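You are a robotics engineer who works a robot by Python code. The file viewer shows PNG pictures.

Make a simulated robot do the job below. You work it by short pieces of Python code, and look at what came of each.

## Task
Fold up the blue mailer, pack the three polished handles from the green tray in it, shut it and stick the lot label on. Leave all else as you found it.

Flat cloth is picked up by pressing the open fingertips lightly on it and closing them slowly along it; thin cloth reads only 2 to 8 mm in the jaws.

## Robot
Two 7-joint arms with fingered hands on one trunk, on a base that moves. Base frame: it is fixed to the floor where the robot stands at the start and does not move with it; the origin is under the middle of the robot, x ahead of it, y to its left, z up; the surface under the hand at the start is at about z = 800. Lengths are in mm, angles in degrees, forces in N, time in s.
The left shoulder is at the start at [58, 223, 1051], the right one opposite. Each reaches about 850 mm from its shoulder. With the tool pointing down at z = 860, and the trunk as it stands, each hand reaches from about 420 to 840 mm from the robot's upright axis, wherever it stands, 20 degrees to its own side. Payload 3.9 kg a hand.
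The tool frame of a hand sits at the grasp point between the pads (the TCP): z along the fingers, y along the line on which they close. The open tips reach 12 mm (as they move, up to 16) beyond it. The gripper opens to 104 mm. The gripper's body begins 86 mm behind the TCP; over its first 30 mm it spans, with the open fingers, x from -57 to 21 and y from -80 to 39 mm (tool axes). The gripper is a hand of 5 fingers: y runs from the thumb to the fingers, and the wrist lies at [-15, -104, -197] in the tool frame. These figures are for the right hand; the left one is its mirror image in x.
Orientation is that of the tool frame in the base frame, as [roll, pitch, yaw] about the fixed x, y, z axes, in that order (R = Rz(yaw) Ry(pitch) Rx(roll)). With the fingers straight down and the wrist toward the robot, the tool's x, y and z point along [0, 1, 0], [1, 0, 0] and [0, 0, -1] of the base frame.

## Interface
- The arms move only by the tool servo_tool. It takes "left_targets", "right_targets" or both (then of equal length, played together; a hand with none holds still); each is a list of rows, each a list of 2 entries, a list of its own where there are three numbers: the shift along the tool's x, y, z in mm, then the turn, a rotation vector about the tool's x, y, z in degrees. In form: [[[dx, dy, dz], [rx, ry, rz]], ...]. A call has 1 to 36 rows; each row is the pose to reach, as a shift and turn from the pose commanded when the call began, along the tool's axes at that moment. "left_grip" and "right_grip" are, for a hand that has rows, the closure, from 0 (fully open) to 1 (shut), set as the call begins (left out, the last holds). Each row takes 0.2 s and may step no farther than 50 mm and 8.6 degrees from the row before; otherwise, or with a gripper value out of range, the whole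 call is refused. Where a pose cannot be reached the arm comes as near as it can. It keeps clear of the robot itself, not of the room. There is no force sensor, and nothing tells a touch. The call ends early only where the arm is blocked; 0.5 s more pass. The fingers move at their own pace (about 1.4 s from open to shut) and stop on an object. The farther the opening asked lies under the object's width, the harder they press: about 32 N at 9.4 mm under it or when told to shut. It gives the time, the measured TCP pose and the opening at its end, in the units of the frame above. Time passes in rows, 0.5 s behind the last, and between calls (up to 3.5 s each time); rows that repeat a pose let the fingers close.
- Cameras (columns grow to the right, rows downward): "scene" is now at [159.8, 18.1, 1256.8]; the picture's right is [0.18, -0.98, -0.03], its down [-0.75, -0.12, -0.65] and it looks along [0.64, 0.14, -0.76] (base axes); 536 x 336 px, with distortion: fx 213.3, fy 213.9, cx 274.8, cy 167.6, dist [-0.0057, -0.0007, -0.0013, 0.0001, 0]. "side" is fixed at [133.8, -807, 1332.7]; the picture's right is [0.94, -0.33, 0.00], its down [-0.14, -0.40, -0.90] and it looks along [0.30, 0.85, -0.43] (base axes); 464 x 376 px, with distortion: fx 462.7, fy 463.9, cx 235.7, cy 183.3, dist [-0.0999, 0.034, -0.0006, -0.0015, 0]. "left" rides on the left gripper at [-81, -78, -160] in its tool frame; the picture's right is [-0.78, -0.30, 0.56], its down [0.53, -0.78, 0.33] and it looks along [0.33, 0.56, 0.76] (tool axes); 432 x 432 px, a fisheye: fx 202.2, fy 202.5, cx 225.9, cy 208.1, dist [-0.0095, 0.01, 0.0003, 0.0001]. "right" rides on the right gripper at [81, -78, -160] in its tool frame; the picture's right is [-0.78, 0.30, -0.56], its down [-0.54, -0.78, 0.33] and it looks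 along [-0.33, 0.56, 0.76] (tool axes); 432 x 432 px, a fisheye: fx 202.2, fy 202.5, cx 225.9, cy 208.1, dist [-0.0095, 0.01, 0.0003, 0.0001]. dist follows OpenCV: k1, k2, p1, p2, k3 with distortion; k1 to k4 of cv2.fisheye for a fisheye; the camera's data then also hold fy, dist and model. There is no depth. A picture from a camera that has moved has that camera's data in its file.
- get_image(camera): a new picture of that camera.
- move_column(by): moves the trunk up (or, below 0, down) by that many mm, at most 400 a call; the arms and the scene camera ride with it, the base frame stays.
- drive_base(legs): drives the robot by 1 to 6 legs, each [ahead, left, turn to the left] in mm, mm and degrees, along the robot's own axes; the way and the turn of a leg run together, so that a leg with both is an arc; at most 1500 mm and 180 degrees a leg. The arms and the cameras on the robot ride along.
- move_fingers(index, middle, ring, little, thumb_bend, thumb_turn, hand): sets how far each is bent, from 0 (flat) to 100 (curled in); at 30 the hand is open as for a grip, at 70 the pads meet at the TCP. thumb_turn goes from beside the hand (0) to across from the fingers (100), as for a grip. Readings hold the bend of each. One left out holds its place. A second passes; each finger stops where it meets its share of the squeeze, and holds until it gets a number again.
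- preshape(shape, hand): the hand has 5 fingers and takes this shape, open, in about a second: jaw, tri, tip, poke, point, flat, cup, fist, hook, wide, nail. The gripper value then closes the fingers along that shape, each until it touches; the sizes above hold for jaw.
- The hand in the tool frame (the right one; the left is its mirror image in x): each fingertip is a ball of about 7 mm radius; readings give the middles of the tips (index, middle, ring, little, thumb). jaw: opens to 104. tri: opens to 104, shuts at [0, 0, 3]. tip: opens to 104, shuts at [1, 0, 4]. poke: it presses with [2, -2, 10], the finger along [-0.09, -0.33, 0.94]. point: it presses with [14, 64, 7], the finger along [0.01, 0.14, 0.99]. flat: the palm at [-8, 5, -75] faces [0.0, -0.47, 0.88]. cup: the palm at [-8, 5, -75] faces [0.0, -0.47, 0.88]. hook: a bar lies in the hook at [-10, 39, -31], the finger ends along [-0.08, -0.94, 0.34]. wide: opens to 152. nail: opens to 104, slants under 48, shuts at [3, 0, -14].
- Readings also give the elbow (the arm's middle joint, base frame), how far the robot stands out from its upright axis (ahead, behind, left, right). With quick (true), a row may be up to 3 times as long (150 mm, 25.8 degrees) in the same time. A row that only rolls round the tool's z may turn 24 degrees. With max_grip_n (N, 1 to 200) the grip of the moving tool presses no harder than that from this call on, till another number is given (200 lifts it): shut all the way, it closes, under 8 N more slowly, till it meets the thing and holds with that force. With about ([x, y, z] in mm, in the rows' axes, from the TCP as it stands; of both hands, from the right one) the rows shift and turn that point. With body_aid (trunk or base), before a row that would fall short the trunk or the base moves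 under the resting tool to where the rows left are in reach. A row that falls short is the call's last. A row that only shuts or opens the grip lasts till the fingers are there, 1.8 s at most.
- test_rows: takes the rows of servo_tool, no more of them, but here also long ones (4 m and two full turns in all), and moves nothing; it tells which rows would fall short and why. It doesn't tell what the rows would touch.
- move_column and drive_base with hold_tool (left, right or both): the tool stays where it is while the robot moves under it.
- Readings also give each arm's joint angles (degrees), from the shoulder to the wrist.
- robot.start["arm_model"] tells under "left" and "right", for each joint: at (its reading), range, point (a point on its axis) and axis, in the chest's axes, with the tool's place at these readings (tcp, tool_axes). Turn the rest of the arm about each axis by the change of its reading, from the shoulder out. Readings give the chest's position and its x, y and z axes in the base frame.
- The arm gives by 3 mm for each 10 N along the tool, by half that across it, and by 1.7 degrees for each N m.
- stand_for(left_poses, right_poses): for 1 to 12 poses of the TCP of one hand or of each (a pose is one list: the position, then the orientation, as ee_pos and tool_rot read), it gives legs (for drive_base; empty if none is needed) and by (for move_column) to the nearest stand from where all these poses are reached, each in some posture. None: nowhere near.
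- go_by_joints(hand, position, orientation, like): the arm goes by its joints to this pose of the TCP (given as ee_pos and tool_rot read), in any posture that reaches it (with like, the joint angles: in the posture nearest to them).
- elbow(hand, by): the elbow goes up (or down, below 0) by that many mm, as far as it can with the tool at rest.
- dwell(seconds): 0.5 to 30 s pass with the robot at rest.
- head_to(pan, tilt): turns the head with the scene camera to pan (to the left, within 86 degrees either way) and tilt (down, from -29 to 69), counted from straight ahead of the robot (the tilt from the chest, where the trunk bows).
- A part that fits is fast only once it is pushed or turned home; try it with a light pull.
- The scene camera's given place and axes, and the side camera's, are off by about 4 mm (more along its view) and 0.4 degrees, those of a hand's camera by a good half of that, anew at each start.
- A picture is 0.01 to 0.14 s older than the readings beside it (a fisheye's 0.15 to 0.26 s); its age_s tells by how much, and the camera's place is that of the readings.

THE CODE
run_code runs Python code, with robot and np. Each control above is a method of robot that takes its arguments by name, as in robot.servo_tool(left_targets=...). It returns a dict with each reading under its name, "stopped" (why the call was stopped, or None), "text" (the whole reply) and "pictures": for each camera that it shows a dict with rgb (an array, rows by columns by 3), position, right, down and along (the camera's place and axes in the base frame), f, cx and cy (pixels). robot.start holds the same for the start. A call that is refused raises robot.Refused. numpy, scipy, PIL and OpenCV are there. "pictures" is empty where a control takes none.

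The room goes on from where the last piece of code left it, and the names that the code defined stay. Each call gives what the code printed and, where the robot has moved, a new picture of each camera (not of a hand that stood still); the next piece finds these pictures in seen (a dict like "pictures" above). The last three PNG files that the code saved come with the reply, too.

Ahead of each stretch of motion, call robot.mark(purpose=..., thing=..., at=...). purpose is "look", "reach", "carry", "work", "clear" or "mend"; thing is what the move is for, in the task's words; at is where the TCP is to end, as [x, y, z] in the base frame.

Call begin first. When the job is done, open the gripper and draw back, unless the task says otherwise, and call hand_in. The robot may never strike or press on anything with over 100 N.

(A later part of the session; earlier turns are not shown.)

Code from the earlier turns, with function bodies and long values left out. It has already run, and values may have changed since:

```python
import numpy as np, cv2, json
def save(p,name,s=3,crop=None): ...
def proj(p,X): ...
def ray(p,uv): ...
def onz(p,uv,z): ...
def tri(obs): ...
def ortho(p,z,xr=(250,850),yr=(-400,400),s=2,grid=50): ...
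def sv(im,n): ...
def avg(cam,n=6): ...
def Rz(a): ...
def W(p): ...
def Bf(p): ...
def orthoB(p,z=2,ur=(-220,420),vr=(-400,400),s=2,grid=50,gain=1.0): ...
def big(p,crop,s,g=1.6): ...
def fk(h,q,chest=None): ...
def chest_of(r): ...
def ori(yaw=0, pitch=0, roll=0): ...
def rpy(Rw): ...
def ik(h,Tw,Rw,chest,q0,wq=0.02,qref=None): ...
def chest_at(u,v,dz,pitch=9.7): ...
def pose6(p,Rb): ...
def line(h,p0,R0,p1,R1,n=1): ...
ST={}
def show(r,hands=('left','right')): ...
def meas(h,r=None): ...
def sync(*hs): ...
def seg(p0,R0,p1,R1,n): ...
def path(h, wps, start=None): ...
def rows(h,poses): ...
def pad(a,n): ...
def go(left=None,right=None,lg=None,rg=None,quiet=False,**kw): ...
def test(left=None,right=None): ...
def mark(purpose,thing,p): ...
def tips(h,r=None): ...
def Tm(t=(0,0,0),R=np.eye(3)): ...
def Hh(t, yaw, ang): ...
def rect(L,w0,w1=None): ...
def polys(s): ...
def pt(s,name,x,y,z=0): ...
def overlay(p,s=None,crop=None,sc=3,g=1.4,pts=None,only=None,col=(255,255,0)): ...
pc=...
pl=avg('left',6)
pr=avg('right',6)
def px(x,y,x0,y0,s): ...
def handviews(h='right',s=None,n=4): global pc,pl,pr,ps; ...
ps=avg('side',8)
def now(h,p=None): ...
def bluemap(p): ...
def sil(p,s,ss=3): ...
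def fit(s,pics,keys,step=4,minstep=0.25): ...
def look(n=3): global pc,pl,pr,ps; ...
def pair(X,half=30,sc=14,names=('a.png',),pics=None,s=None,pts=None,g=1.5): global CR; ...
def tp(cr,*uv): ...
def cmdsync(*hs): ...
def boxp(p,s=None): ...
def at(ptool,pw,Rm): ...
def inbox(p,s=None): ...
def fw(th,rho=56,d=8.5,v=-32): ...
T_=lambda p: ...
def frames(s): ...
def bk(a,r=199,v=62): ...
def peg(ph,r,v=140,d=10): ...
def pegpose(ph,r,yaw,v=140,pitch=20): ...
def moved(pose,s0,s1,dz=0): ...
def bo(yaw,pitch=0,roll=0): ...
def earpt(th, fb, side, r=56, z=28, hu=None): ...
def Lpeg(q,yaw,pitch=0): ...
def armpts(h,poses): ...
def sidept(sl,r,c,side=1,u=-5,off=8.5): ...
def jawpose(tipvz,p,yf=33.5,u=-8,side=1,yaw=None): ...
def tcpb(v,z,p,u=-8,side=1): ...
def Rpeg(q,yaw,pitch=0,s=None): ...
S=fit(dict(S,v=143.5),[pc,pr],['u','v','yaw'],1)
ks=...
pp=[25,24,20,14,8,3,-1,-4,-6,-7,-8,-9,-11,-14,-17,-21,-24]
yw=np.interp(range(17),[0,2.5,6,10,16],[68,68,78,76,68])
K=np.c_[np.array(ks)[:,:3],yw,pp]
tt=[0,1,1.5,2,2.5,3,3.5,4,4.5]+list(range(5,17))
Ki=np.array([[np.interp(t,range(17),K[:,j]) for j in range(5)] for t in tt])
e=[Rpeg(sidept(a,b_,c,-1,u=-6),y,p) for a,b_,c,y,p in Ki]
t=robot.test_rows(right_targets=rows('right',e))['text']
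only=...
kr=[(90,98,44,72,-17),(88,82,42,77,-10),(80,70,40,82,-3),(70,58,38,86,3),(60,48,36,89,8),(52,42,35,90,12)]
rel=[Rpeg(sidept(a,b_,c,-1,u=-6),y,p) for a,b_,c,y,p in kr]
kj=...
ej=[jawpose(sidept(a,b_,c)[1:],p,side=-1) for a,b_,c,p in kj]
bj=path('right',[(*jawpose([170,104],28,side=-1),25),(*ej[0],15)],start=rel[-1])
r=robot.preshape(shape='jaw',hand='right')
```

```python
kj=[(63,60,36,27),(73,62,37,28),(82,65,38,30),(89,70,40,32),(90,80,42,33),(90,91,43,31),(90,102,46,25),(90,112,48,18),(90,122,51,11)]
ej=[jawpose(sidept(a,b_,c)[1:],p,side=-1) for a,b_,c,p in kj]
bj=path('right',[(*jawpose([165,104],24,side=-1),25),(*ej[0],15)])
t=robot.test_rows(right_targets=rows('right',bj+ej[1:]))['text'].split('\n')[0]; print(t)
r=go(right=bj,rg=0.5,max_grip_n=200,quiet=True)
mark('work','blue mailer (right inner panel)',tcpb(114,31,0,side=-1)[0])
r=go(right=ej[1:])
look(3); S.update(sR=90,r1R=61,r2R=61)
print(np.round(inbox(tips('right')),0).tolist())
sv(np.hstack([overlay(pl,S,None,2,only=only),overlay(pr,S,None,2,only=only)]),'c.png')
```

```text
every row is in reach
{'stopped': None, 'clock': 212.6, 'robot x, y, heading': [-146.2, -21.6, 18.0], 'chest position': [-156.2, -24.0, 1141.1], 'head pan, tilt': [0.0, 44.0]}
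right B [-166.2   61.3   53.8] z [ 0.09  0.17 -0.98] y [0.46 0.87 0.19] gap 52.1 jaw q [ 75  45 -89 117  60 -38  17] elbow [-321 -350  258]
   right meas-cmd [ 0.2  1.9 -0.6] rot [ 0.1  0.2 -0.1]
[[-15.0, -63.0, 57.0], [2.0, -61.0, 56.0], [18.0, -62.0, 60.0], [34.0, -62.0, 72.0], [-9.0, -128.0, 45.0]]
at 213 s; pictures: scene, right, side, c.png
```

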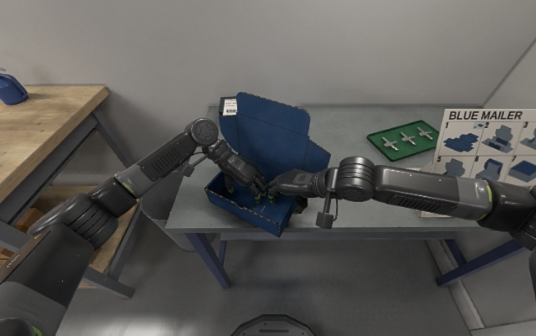

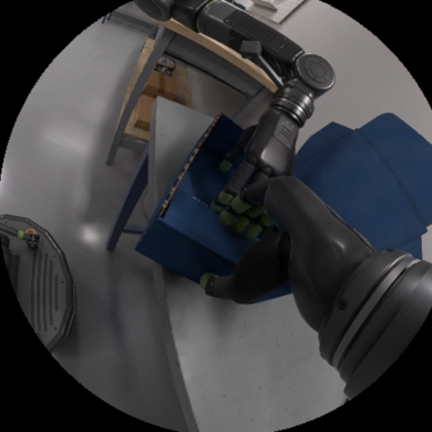

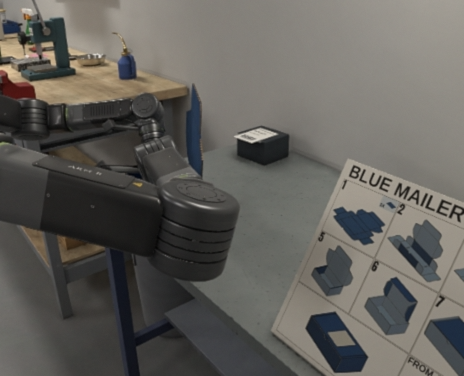

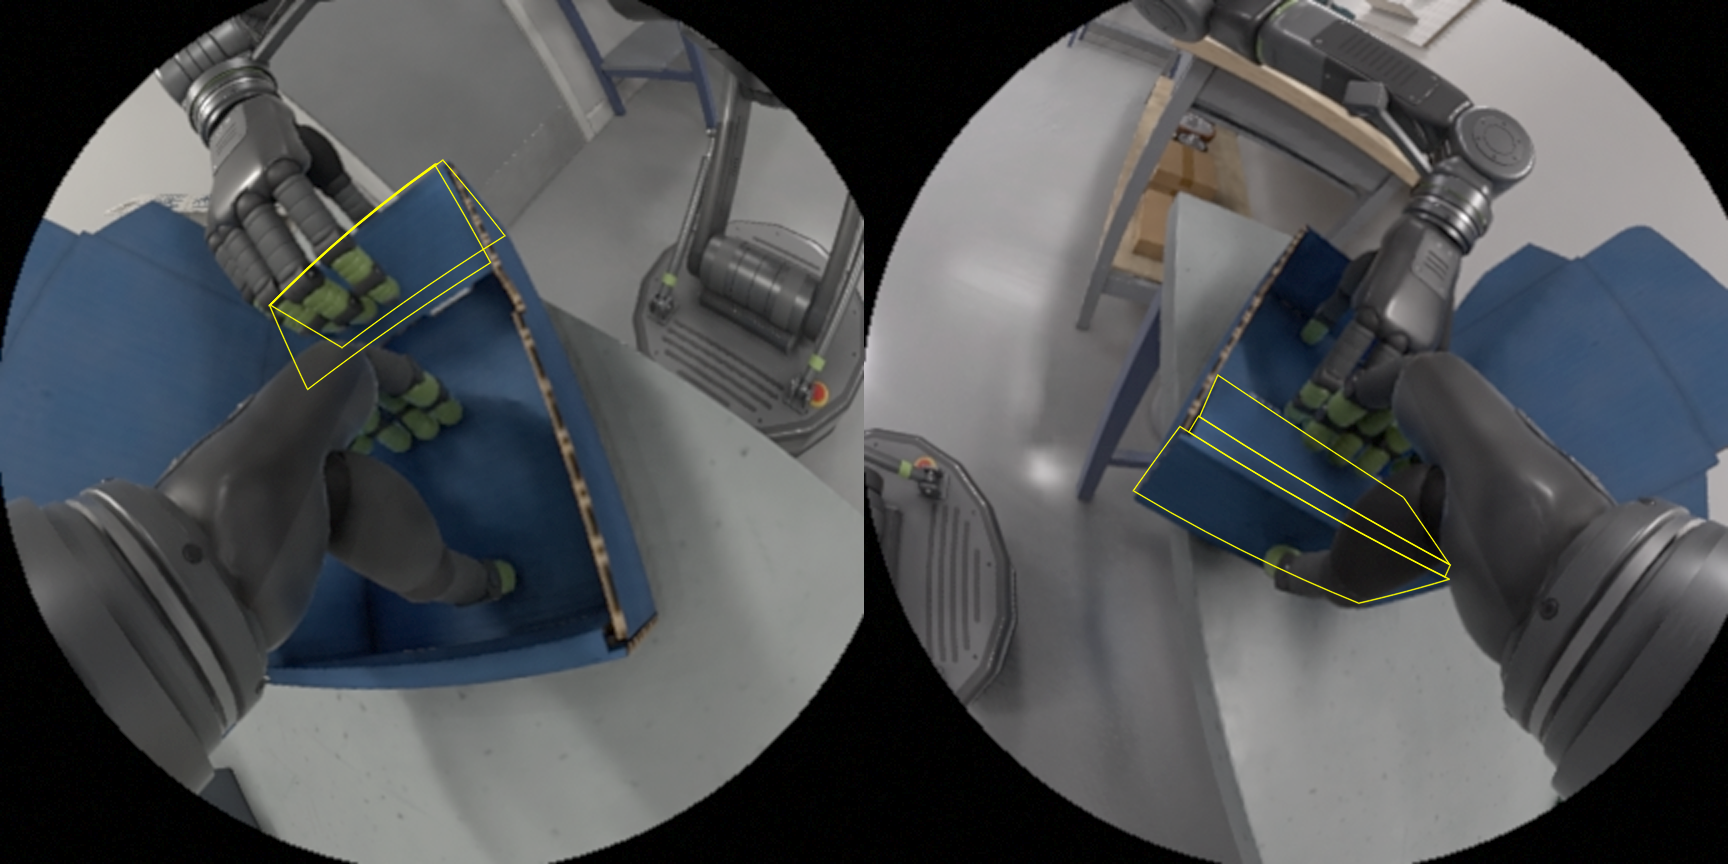

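```python
T=lambda v,z,p:tcpb(v,z,p,side=-1)
r=go(right=[T(99.5,46,4)],rg=0.6,quiet=True); print(np.round(inbox(tips('right')),0)[[0,1,4]].tolist(),ST['right_finger_gap'])
r=go(right=[T(107,36,0)],rg=0.75,quiet=True); print(np.round(inbox(tips('right')),0)[[0,1,4]].tolist(),ST['right_finger_gap'])
r=go(right=[T(111,33,0)]+[T(114,31,0)]*4,rg=1.0)
print(np.round(inbox(tips('right')),0).tolist())
look(4); S.update(r1R=90,r2R=90)
sv(overlay(pl,None,(110,60,290,220),6,2.0),'a.png')
sv(np.hstack([overlay(pl,S,None,2,only=only),overlay(pr,S,None,2,only=only)]),'c.png')
```

```text
[[-14.0, -66.0, 44.0], [3.0, -65.0, 43.0], [-9.0, -125.0, 40.0]] 45.7
[[-13.0, -80.0, 31.0], [3.0, -78.0, 31.0], [-9.0, -127.0, 34.0]] 36.2
{'stopped': None, 'clock': 215.6, 'robot x, y, heading': [-146.2, -21.5, 18.0], 'chest position': [-156.2, -23.1, 1140.9], 'head pan, tilt': [0.0, 44.0]}
right B [-172.7   47.8   30.4] z [ 0.01  0.   -1.  ] y [0.46 0.89 0.01] gap 27.5 jaw q [ 78  41 -92 114  64 -48  16] elbow [-309 -337  268]
   right meas-cmd [ 1.4  3.2 -0.6] rot [ 0.3 -0.4 -0. ]
[[-14.0, -88.0, 27.0], [2.0, -89.0, 27.0], [19.0, -88.0, 31.0], [35.0, -92.0, 42.0], [-9.0, -124.0, 30.0]]
at 216 s; pictures: scene, right, side, a.png, c.png
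```

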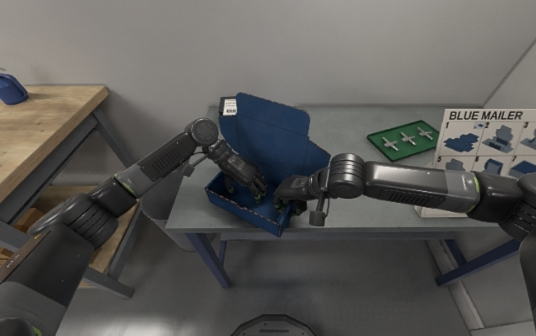

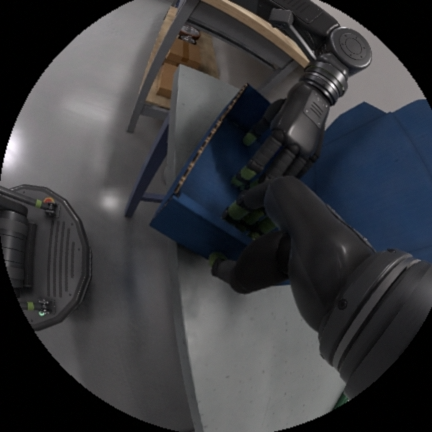

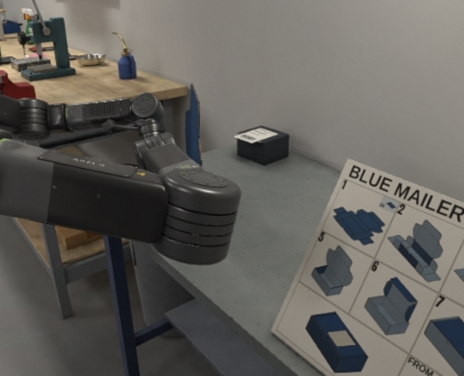

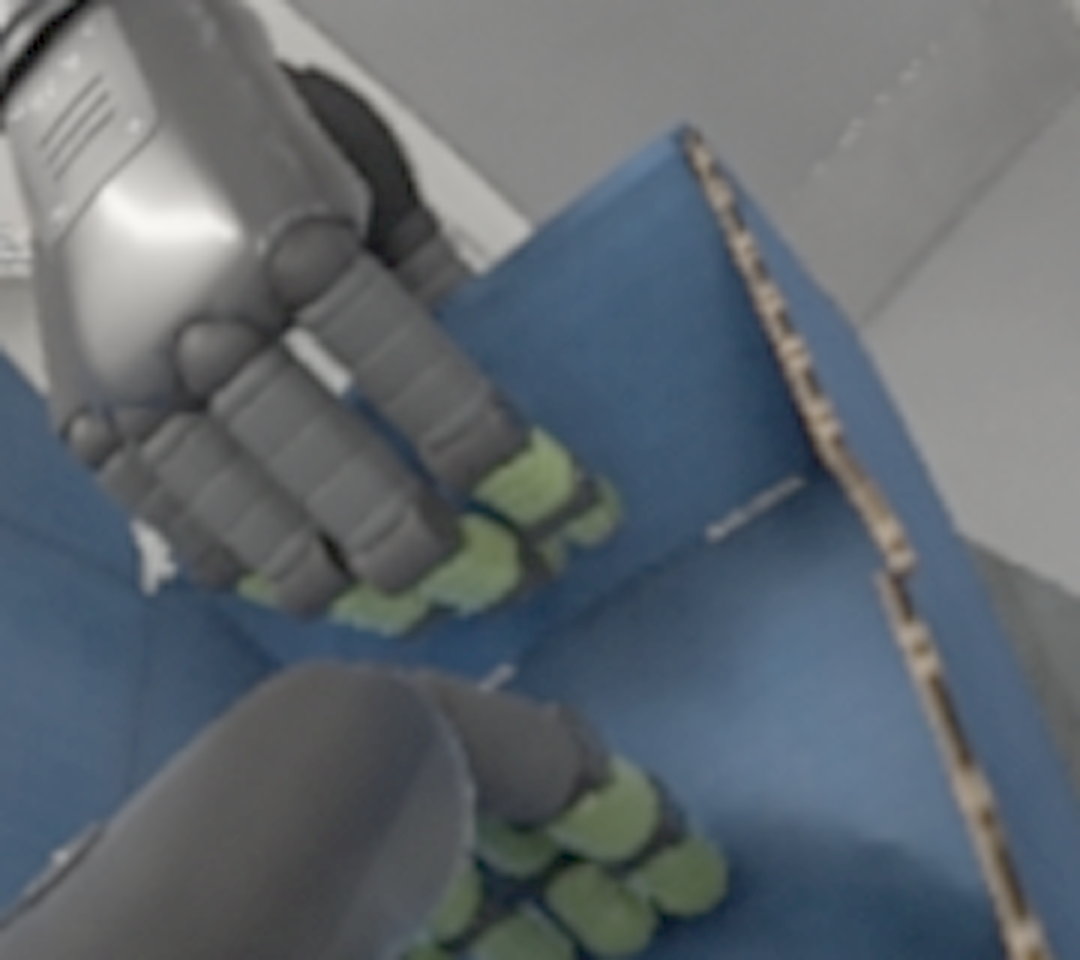

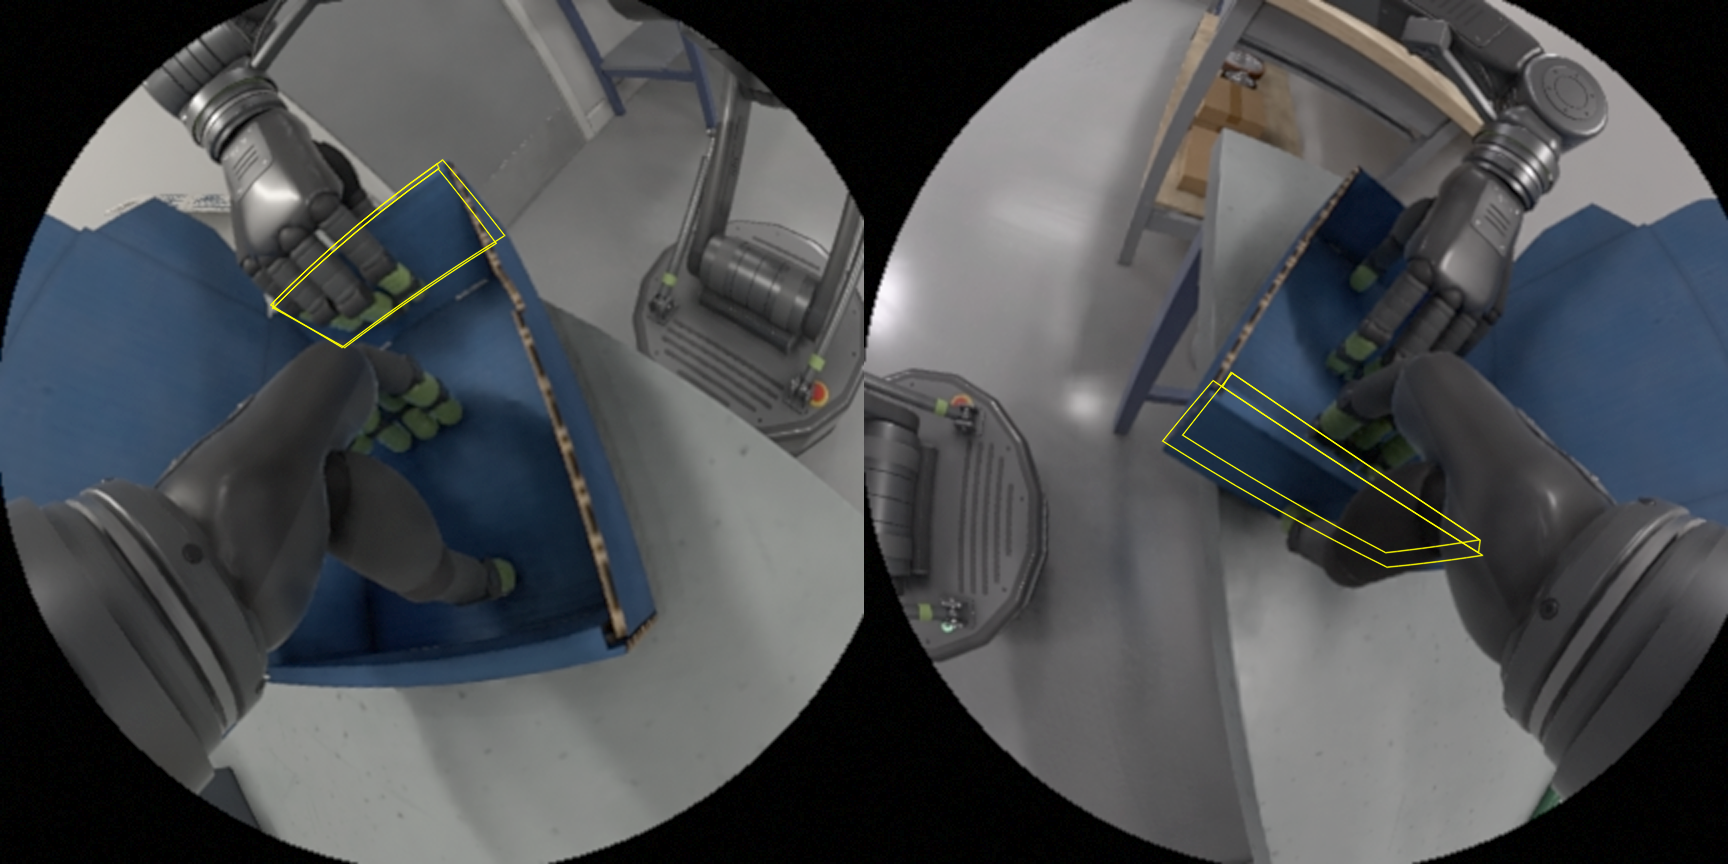

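```python
def livetips(h):
    tr=robot.test_rows(**{h+'_targets':[[[0,0,0],[0,0,0]]]}); return Bf(np.array([v for k,v in tr.items() if k.startswith(h+' fingertips')][0]))
print(inbox(livetips('right')).round(0).tolist()); print(ST['right_bend'])
look(4)
print(inbox(now('right',pr)[0]).round(1))
sv(overlay(pl,None,(110,60,290,220),6,2.0),'a.png'); sv(overlay(pr,None,(140,140,320,310),6,2.2),'b.png')
```

```text
[[-13.0, -91.0, 26.0], [4.0, -91.0, 26.0], [19.0, -92.0, 30.0], [36.0, -95.0, 42.0], [-8.0, -127.0, 29.0]]
[59.0, 58.0, 59.0, 63.0, 62.0, 100.0]
[  -6.7 -111.4   31.5]
at 216 s; pictures: scene, side, a.png, b.png
```

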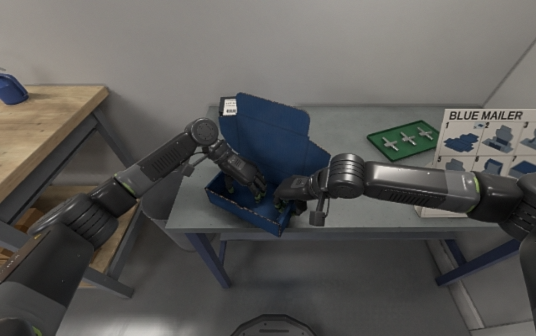

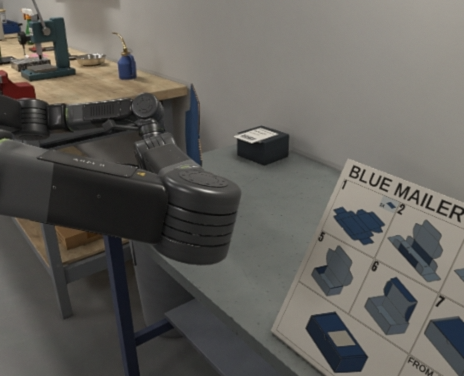

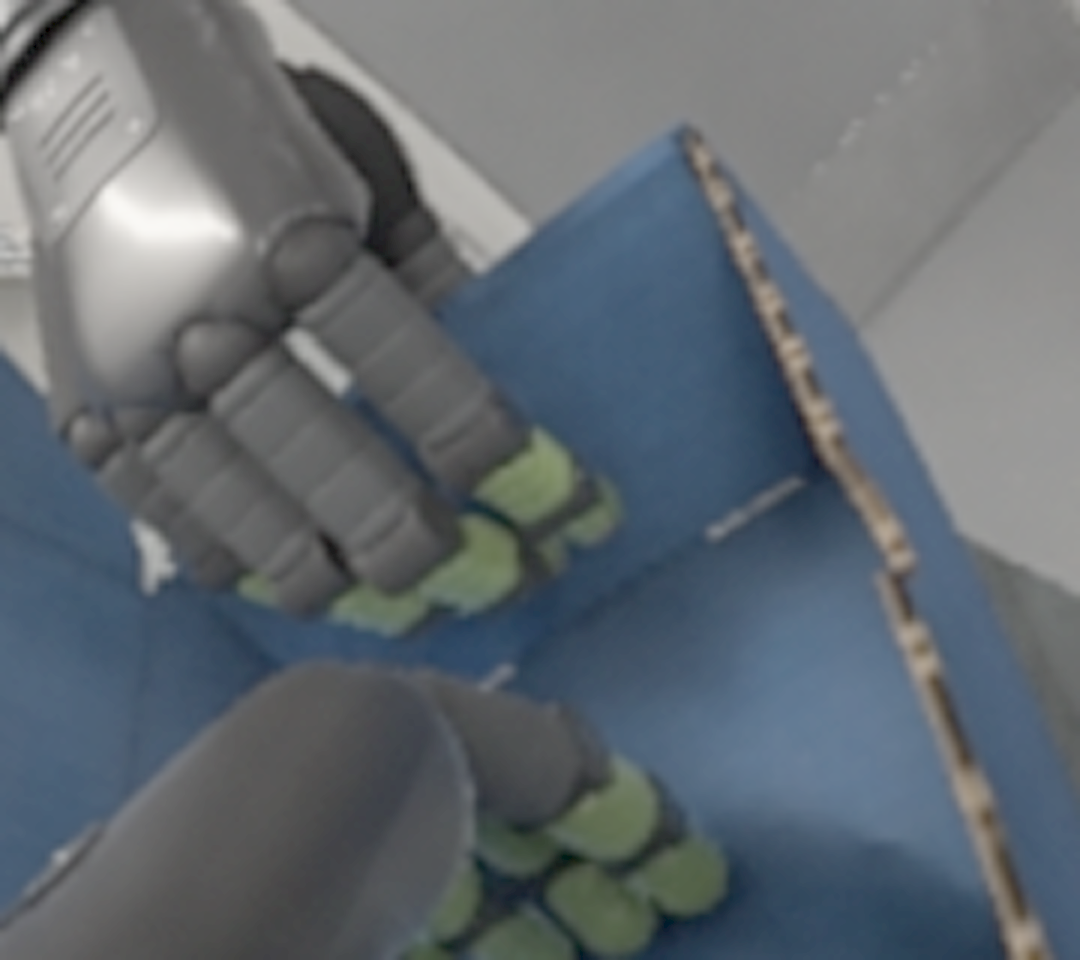

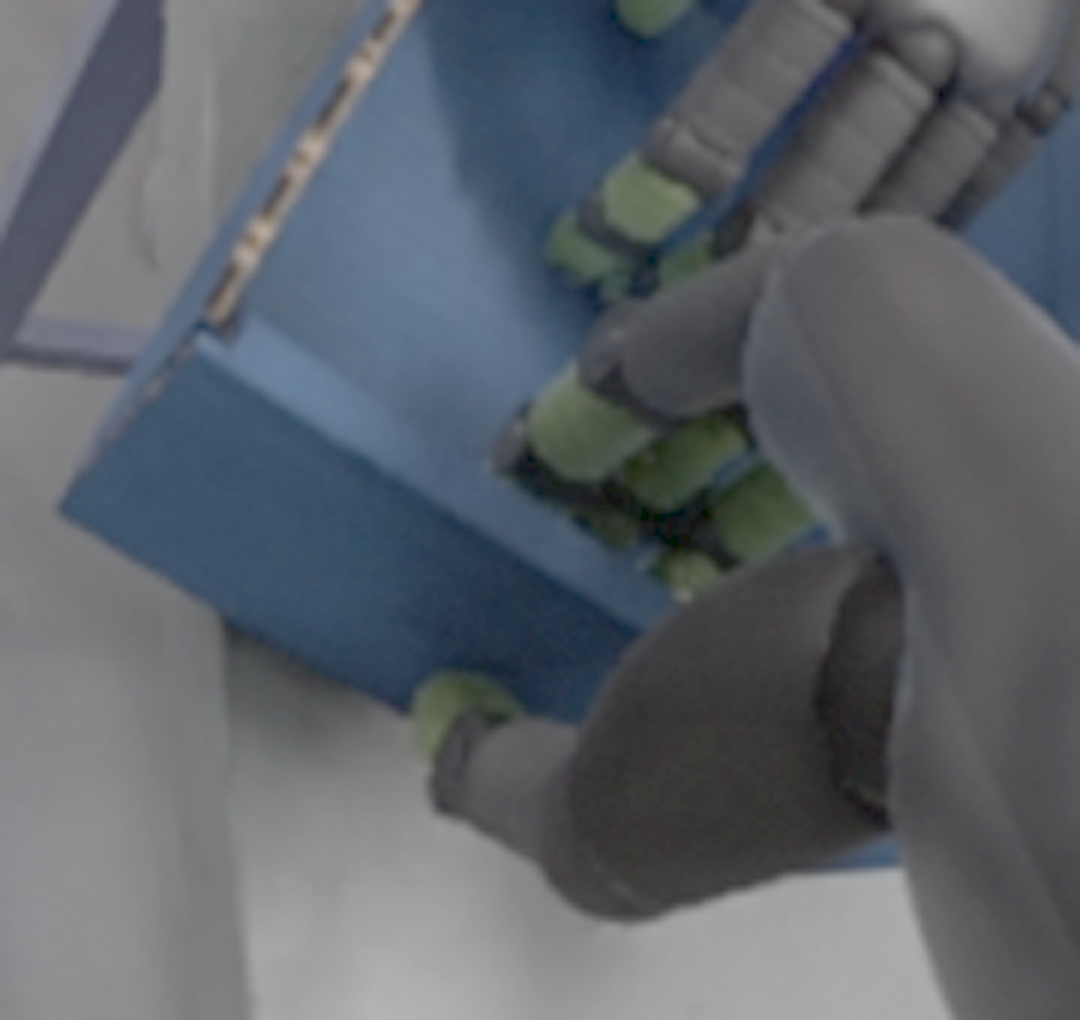

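```python
r=go(right=[T(116,33,0),T(118,34,0),T(118,34,0),T(118,34,0)],rg=1.0)
print(np.round(inbox(tips('right')),0).tolist(),ST['right_bend'])
look(4)
sv(overlay(pl,None,(110,60,290,220),6,2.0),'a.png')
```

```text
{'stopped': None, 'clock': 216.9, 'robot x, y, heading': [-146.2, -21.6, 18.0], 'chest position': [-155.9, -23.5, 1140.9], 'head pan, tilt': [0.0, 44.0]}
right B [-173.5   44.2   32.2] z [ 0.  0. -1.] y [0.46 0.89 0.  ] gap 22.8 jaw q [ 78  42 -92 115  64 -48  16] elbow [-314 -341  266]
   right meas-cmd [ 2.4  3.3 -1.8] rot [ 0.1 -0.2 -0. ]
[[-15.0, -93.0, 28.0], [3.0, -93.0, 28.0], [20.0, -94.0, 32.0], [35.0, -97.0, 44.0], [-9.0, -127.0, 32.0]] [59.0, 59.0, 60.0, 64.0, 63.0, 100.0]
at 218 s; pictures: scene, right, side, a.png
```

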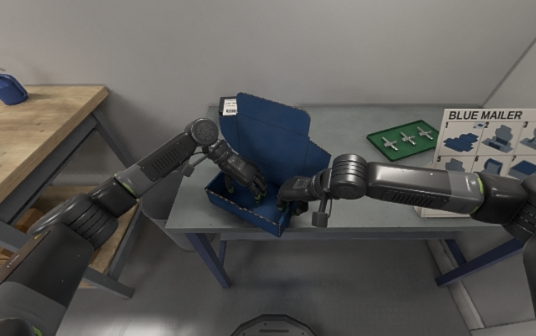

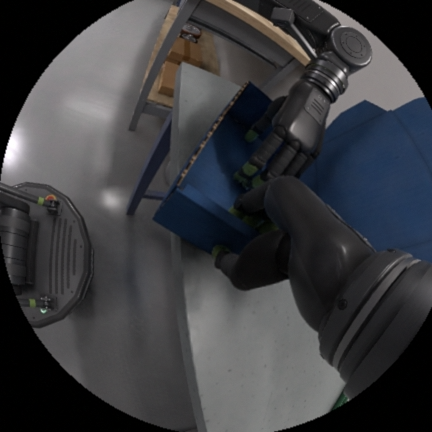

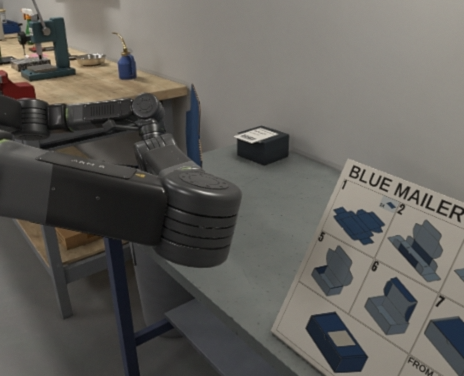

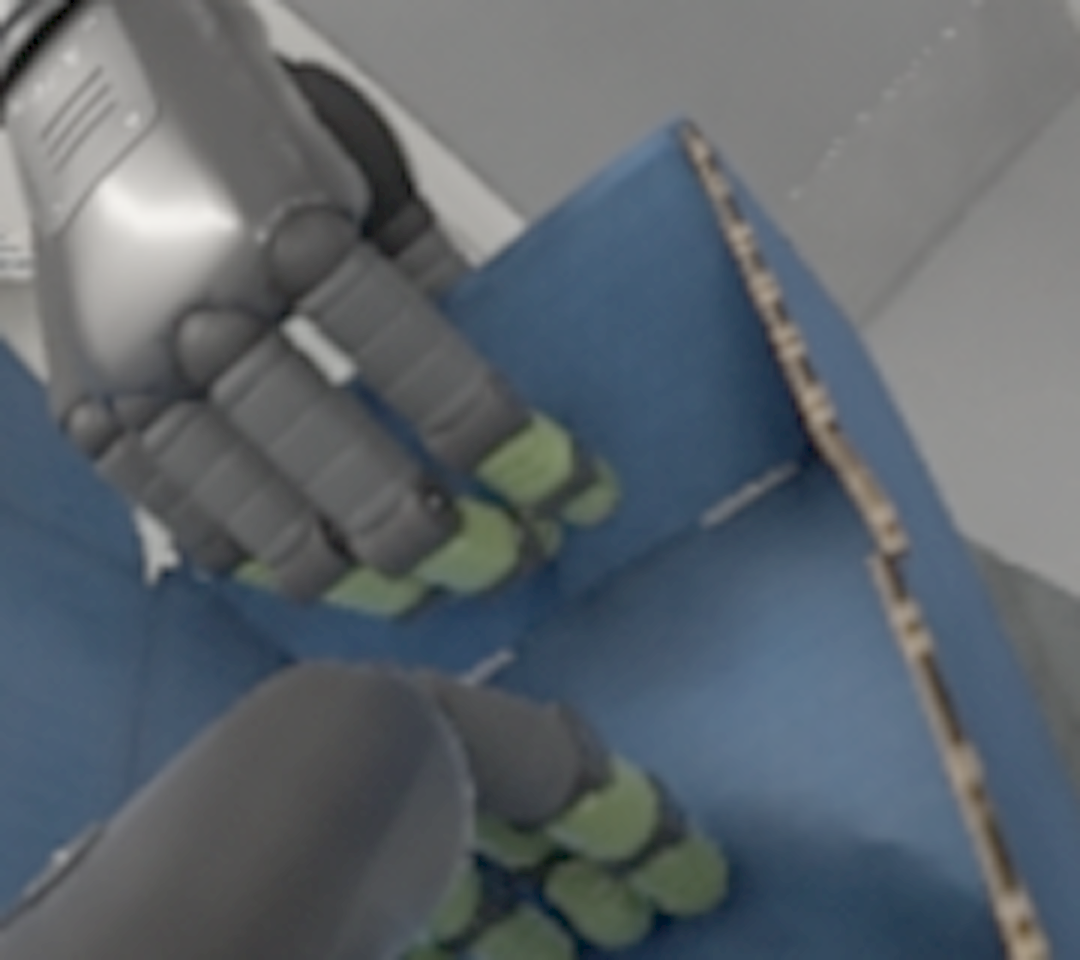

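```python
mark('mend','blue mailer (right inner panel)',T(116,22,0)[0])
r=go(right=[T(114,33,0),T(112,28,0),T(111,22,0)],rg=0.7,quiet=True); print(np.round(inbox(tips('right')),0).tolist(),ST['right_finger_gap'])
p1_=robot.get_image(camera='left')['pictures']['left']
r=go(right=[T(113,22,0),T(116,22,0)]+[T(117,22,0)]*4,rg=1.0,max_grip_n=60)
print(np.round(inbox(tips('right')),0).tolist(),ST['right_bend'])
look(4)
sv(overlay(p1_,None,(110,60,290,220),6,2.0),'b.png'); sv(overlay(pl,None,(110,60,290,220),6,2.0),'a.png')
```

```text
[[-15.0, -88.0, 17.0], [3.0, -87.0, 17.0], [20.0, -86.0, 21.0], [34.0, -84.0, 33.0], [-7.0, -131.0, 19.0]] 29.8
{'stopped': None, 'clock': 220.8, 'robot x, y, heading': [-146.2, -21.6, 18.0], 'chest position': [-155.4, -24.4, 1139.8], 'head pan, tilt': [0.0, 44.0]}
right B [-174.1   41.9   19.8] z [-0. -0. -1.] y [ 0.46  0.89 -0.  ] gap 6.5 jaw q [ 77  42 -92 114  63 -47  15] elbow [-311 -341  263]
   right meas-cmd [ 1.5  0.  -2.2] rot [-0.1  0.   0. ]
[[-16.0, -105.0, 17.0], [5.0, -105.0, 17.0], [20.0, -104.0, 20.0], [36.0, -106.0, 31.0], [-8.0, -123.0, 18.0]] [67.0, 67.0, 67.0, 69.0, 70.0, 100.0]
at 221 s; pictures: scene, right, side, b.png, a.png
```

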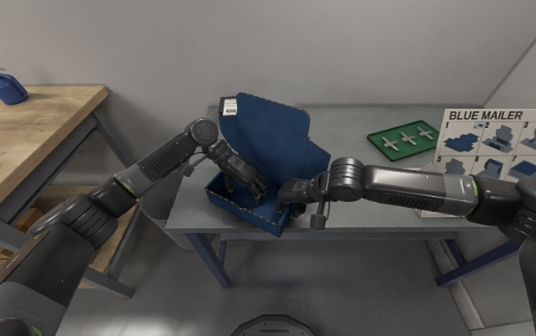

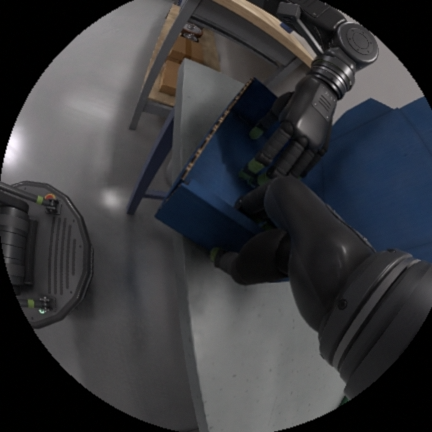

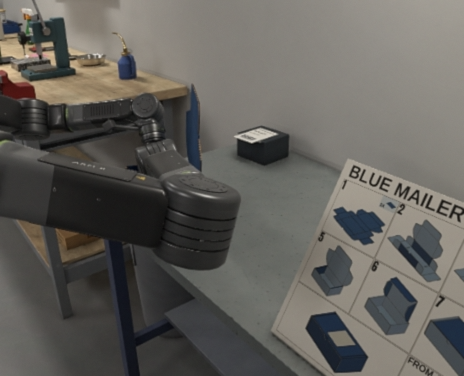

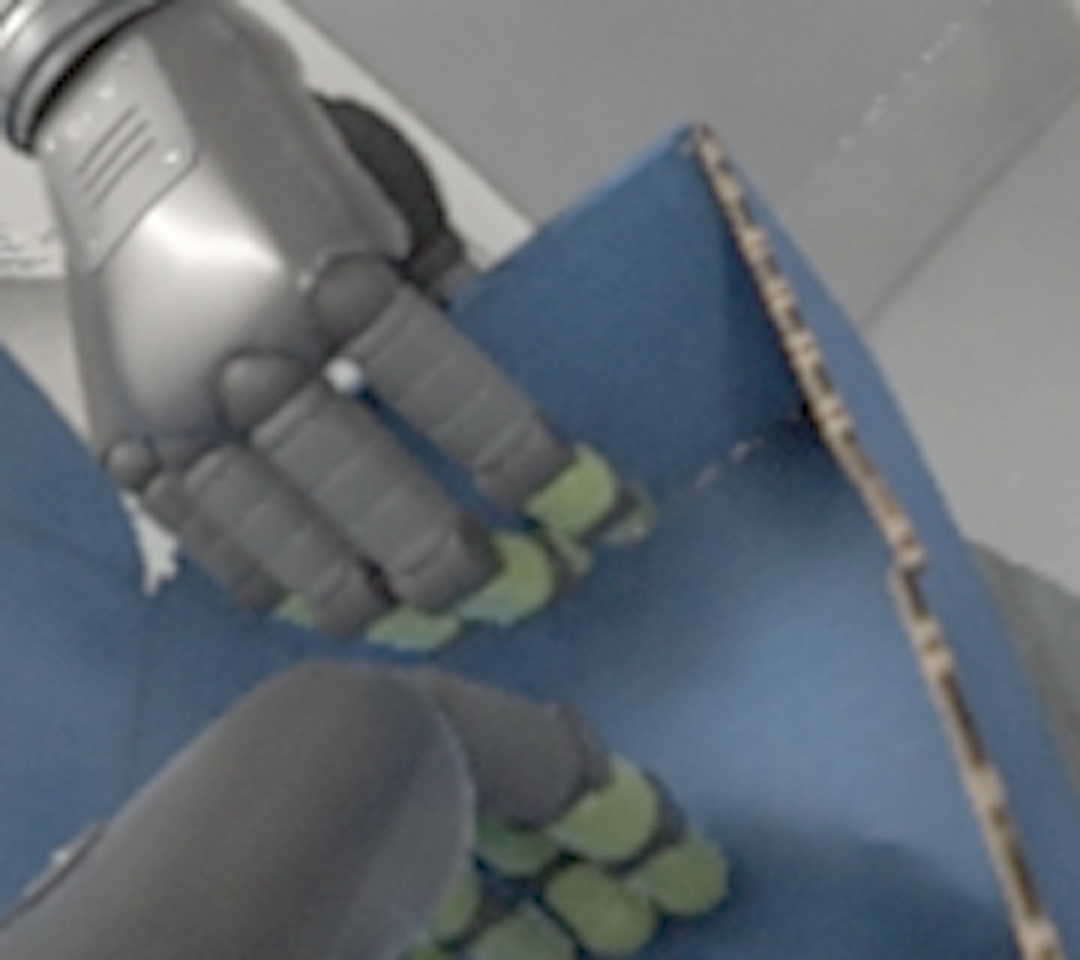

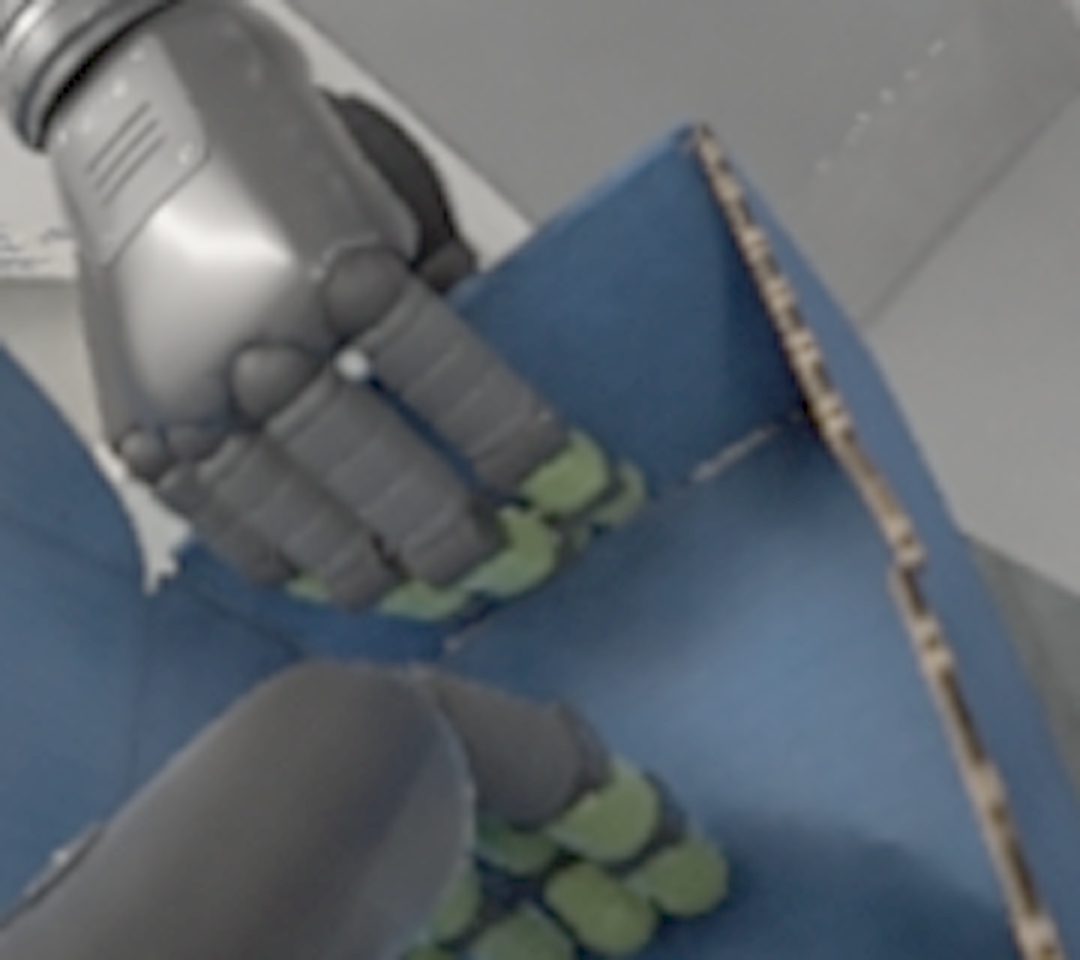

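```python
S.update(F=90,Bk=88,Lid=0)
S=fit(S,[pc,ps,pr,pl],['u','v','yaw','Lid','dL','dR'],2); print({k:round(v,1) for k,v in S.items() if k in('u','v','yaw','Bk','Lid','dL','dR')})
sv(overlay(pc,S,(100,50,400,260),3),'a.png'); sv(np.hstack([overlay(pl,S,None,2),overlay(pr,S,None,2)]),'c.png')
print(inbox(pt(S,'Lid',80,0)))
def dustpose(th,psi,yf,side,r=46,z=150,roll=68,hu=None,extra=(0,0)):
    t=np.radians(th); hu=inbox(pt(S,'Lid',z-71.5,0))[0] if hu is None else hu
    q=np.array([hu,106.5])+r*np.array([-np.sin(t),np.cos(t)])+8.5*np.array([np.cos(t),np.sin(t)])+extra
    Rm=bo(-side*psi,0,-side*roll)
    return at([0,-yf,3.5],boxp([q[0],side*q[1],z]),Rm),Rm
st=dustpose(0,35,31,-1,extra=(12,0))
a=path('right',[(*T(118,60,0),20),(*T(125,95,0),20),(boxp([10,-205,125]),bo(70,0,25),30),(*dustpose(0,35,31,-1,extra=(5,52)),30),(*dustpose(0,35,31,-1,extra=(14,25)),20),(*st,15)])
e=[dustpose(th,ps_,31,-1) for th,ps_ in[(0,35),(15,35),(30,35),(45,35),(60,35),(75,34),(90,28.5)]]
e2=[dustpose(th,ps_,yf,-1) for th,ps_,yf in[(101,21,29),(112,14,27),(122,7,25.5),(131,0,24.1)]]
print(len(a)); test(right=a+e+e2); armpts('right',(a+e+e2)[::3])
for P,Rm in a[3:]: print(inbox(P+Rm@[0,31,3.5]).round(0),inbox(P+Rm@[0,-31,3.5]).round(0),inbox(P+Rm@[-42,35,-14]).round(0),inbox(P+Rm@[-11,55,-30]).round(0))
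```

```text
{'u': -114.0, 'v': 148, 'yaw': -28.4, 'Bk': 88, 'Lid': -3.2, 'dL': -0.2, 'dR': -0.8}
[8.57630943e+01 2.10070424e-15 1.51121752e+02]
19
every row is in reach
right fingertips at the last pose, as now bent (base frame): [[352.0, 91.0, 959.0], [351.0, 82.0, 938.0], [350.0, 73.0, 925.0], [346.0, 57.0, 916.0], [334.0, 90.0, 951.0]]
[ 79  41 -91 115  65 -49  17] err 0.0 elbow [-308. -340.  269.] wrist [-212.  -54.  238.]
[ 84  43 -88 119  71 -54  18] err 0.0 elbow [-307. -347.  296.] wrist [-217.  -57.  292.]
[ 81  58 -83 121  89 -49  20] err 0.0 elbow [-372. -407.  298.] wrist [-214. -149.  298.]
[ 75  66 -78 114 107 -40  16] err 0.0 elbow [-413. -431.  290.] wrist [-197. -219.  275.]
[ 64  67 -71 106 125 -31  11] err 0.0 elbow [-428. -434.  270.] wrist [-180. -262.  237.]
[ 58  64 -67 101 134 -25  11] err 0.0 elbow [-421. -425.  249.] wrist [-164. -268.  211.]
[ 63  58 -72  98 129 -22  16] err 0.0 elbow [-391. -407.  246.] wrist [-144. -236.  211.]
[ 67  61 -78 106 124 -15  23] err 0.0 elbow [-398. -416.  259.] wrist [-175. -217.  211.]
[  83   58 -100  111  124   -2   29] err 0.0 elbow [-373. -408.  298.] wrist [-190. -182.  211.]
[ 100   50 -123  123  161   37    7] err 0.0 elbow [-334. -379.  348.] wrist [-248. -123.  211.]
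[ -8. -94.  92.] [  -8. -156.   92.] [ 34. -90. 109.] [  3. -70. 125.]
[  -1. -114.   99.] [  -7. -176.   99.] [  43. -114.  112.] [ 15. -92. 132.]
[   6. -134.  107.] [  -5. -195.  106.] [  50. -138.  115.] [  27. -114.  138.]
[  12. -155.  115.] [  -4. -215.  114.] [  57. -163.  118.] [  39. -137.  143.]
[  19. -175.  122.] [  -2. -234.  122.] [  63. -187.  120.] [  50. -161.  148.]
[  38. -174.  127.] [  12. -230.  125.] [  81. -189.  120.] [  72. -164.  150.]
[  57. -173.  131.] [  26. -226.  128.] [  97. -190.  120.] [  94. -167.  152.]
[  76. -171.  136.] [  40. -222.  132.] [ 113. -192.  120.] [ 114. -170.  154.]
[  94. -171.  140.] [  55. -218.  136.] [ 129. -193.  119.] [ 134. -174.  154.]
[ 113. -170.  143.] [  69. -214.  140.] [ 144. -193.  119.] [ 154. -177.  154.]
[ 132. -169.  147.] [  84. -209.  145.] [ 158. -193.  118.] [ 172. -181.  153.]
[ 150. -169.  150.] [  99. -204.  150.] [ 172. -193.  118.] [ 190. -184.  152.]
[ 154. -155.  150.] [ 104. -191.  150.] [ 176. -179.  118.] [ 194. -170.  152.]
[ 159. -142.  150.] [ 108. -178.  150.] [ 181. -166.  118.] [ 199. -157.  152.]
[ 158. -129.  150.] [ 107. -165.  150.] [ 180. -153.  118.] [ 198. -144.  152.]
[ 157. -117.  150.] [ 106. -152.  150.] [ 179. -141.  118.] [ 197. -132.  152.]
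at 221 s; pictures: scene, side, a.png, c.png
```

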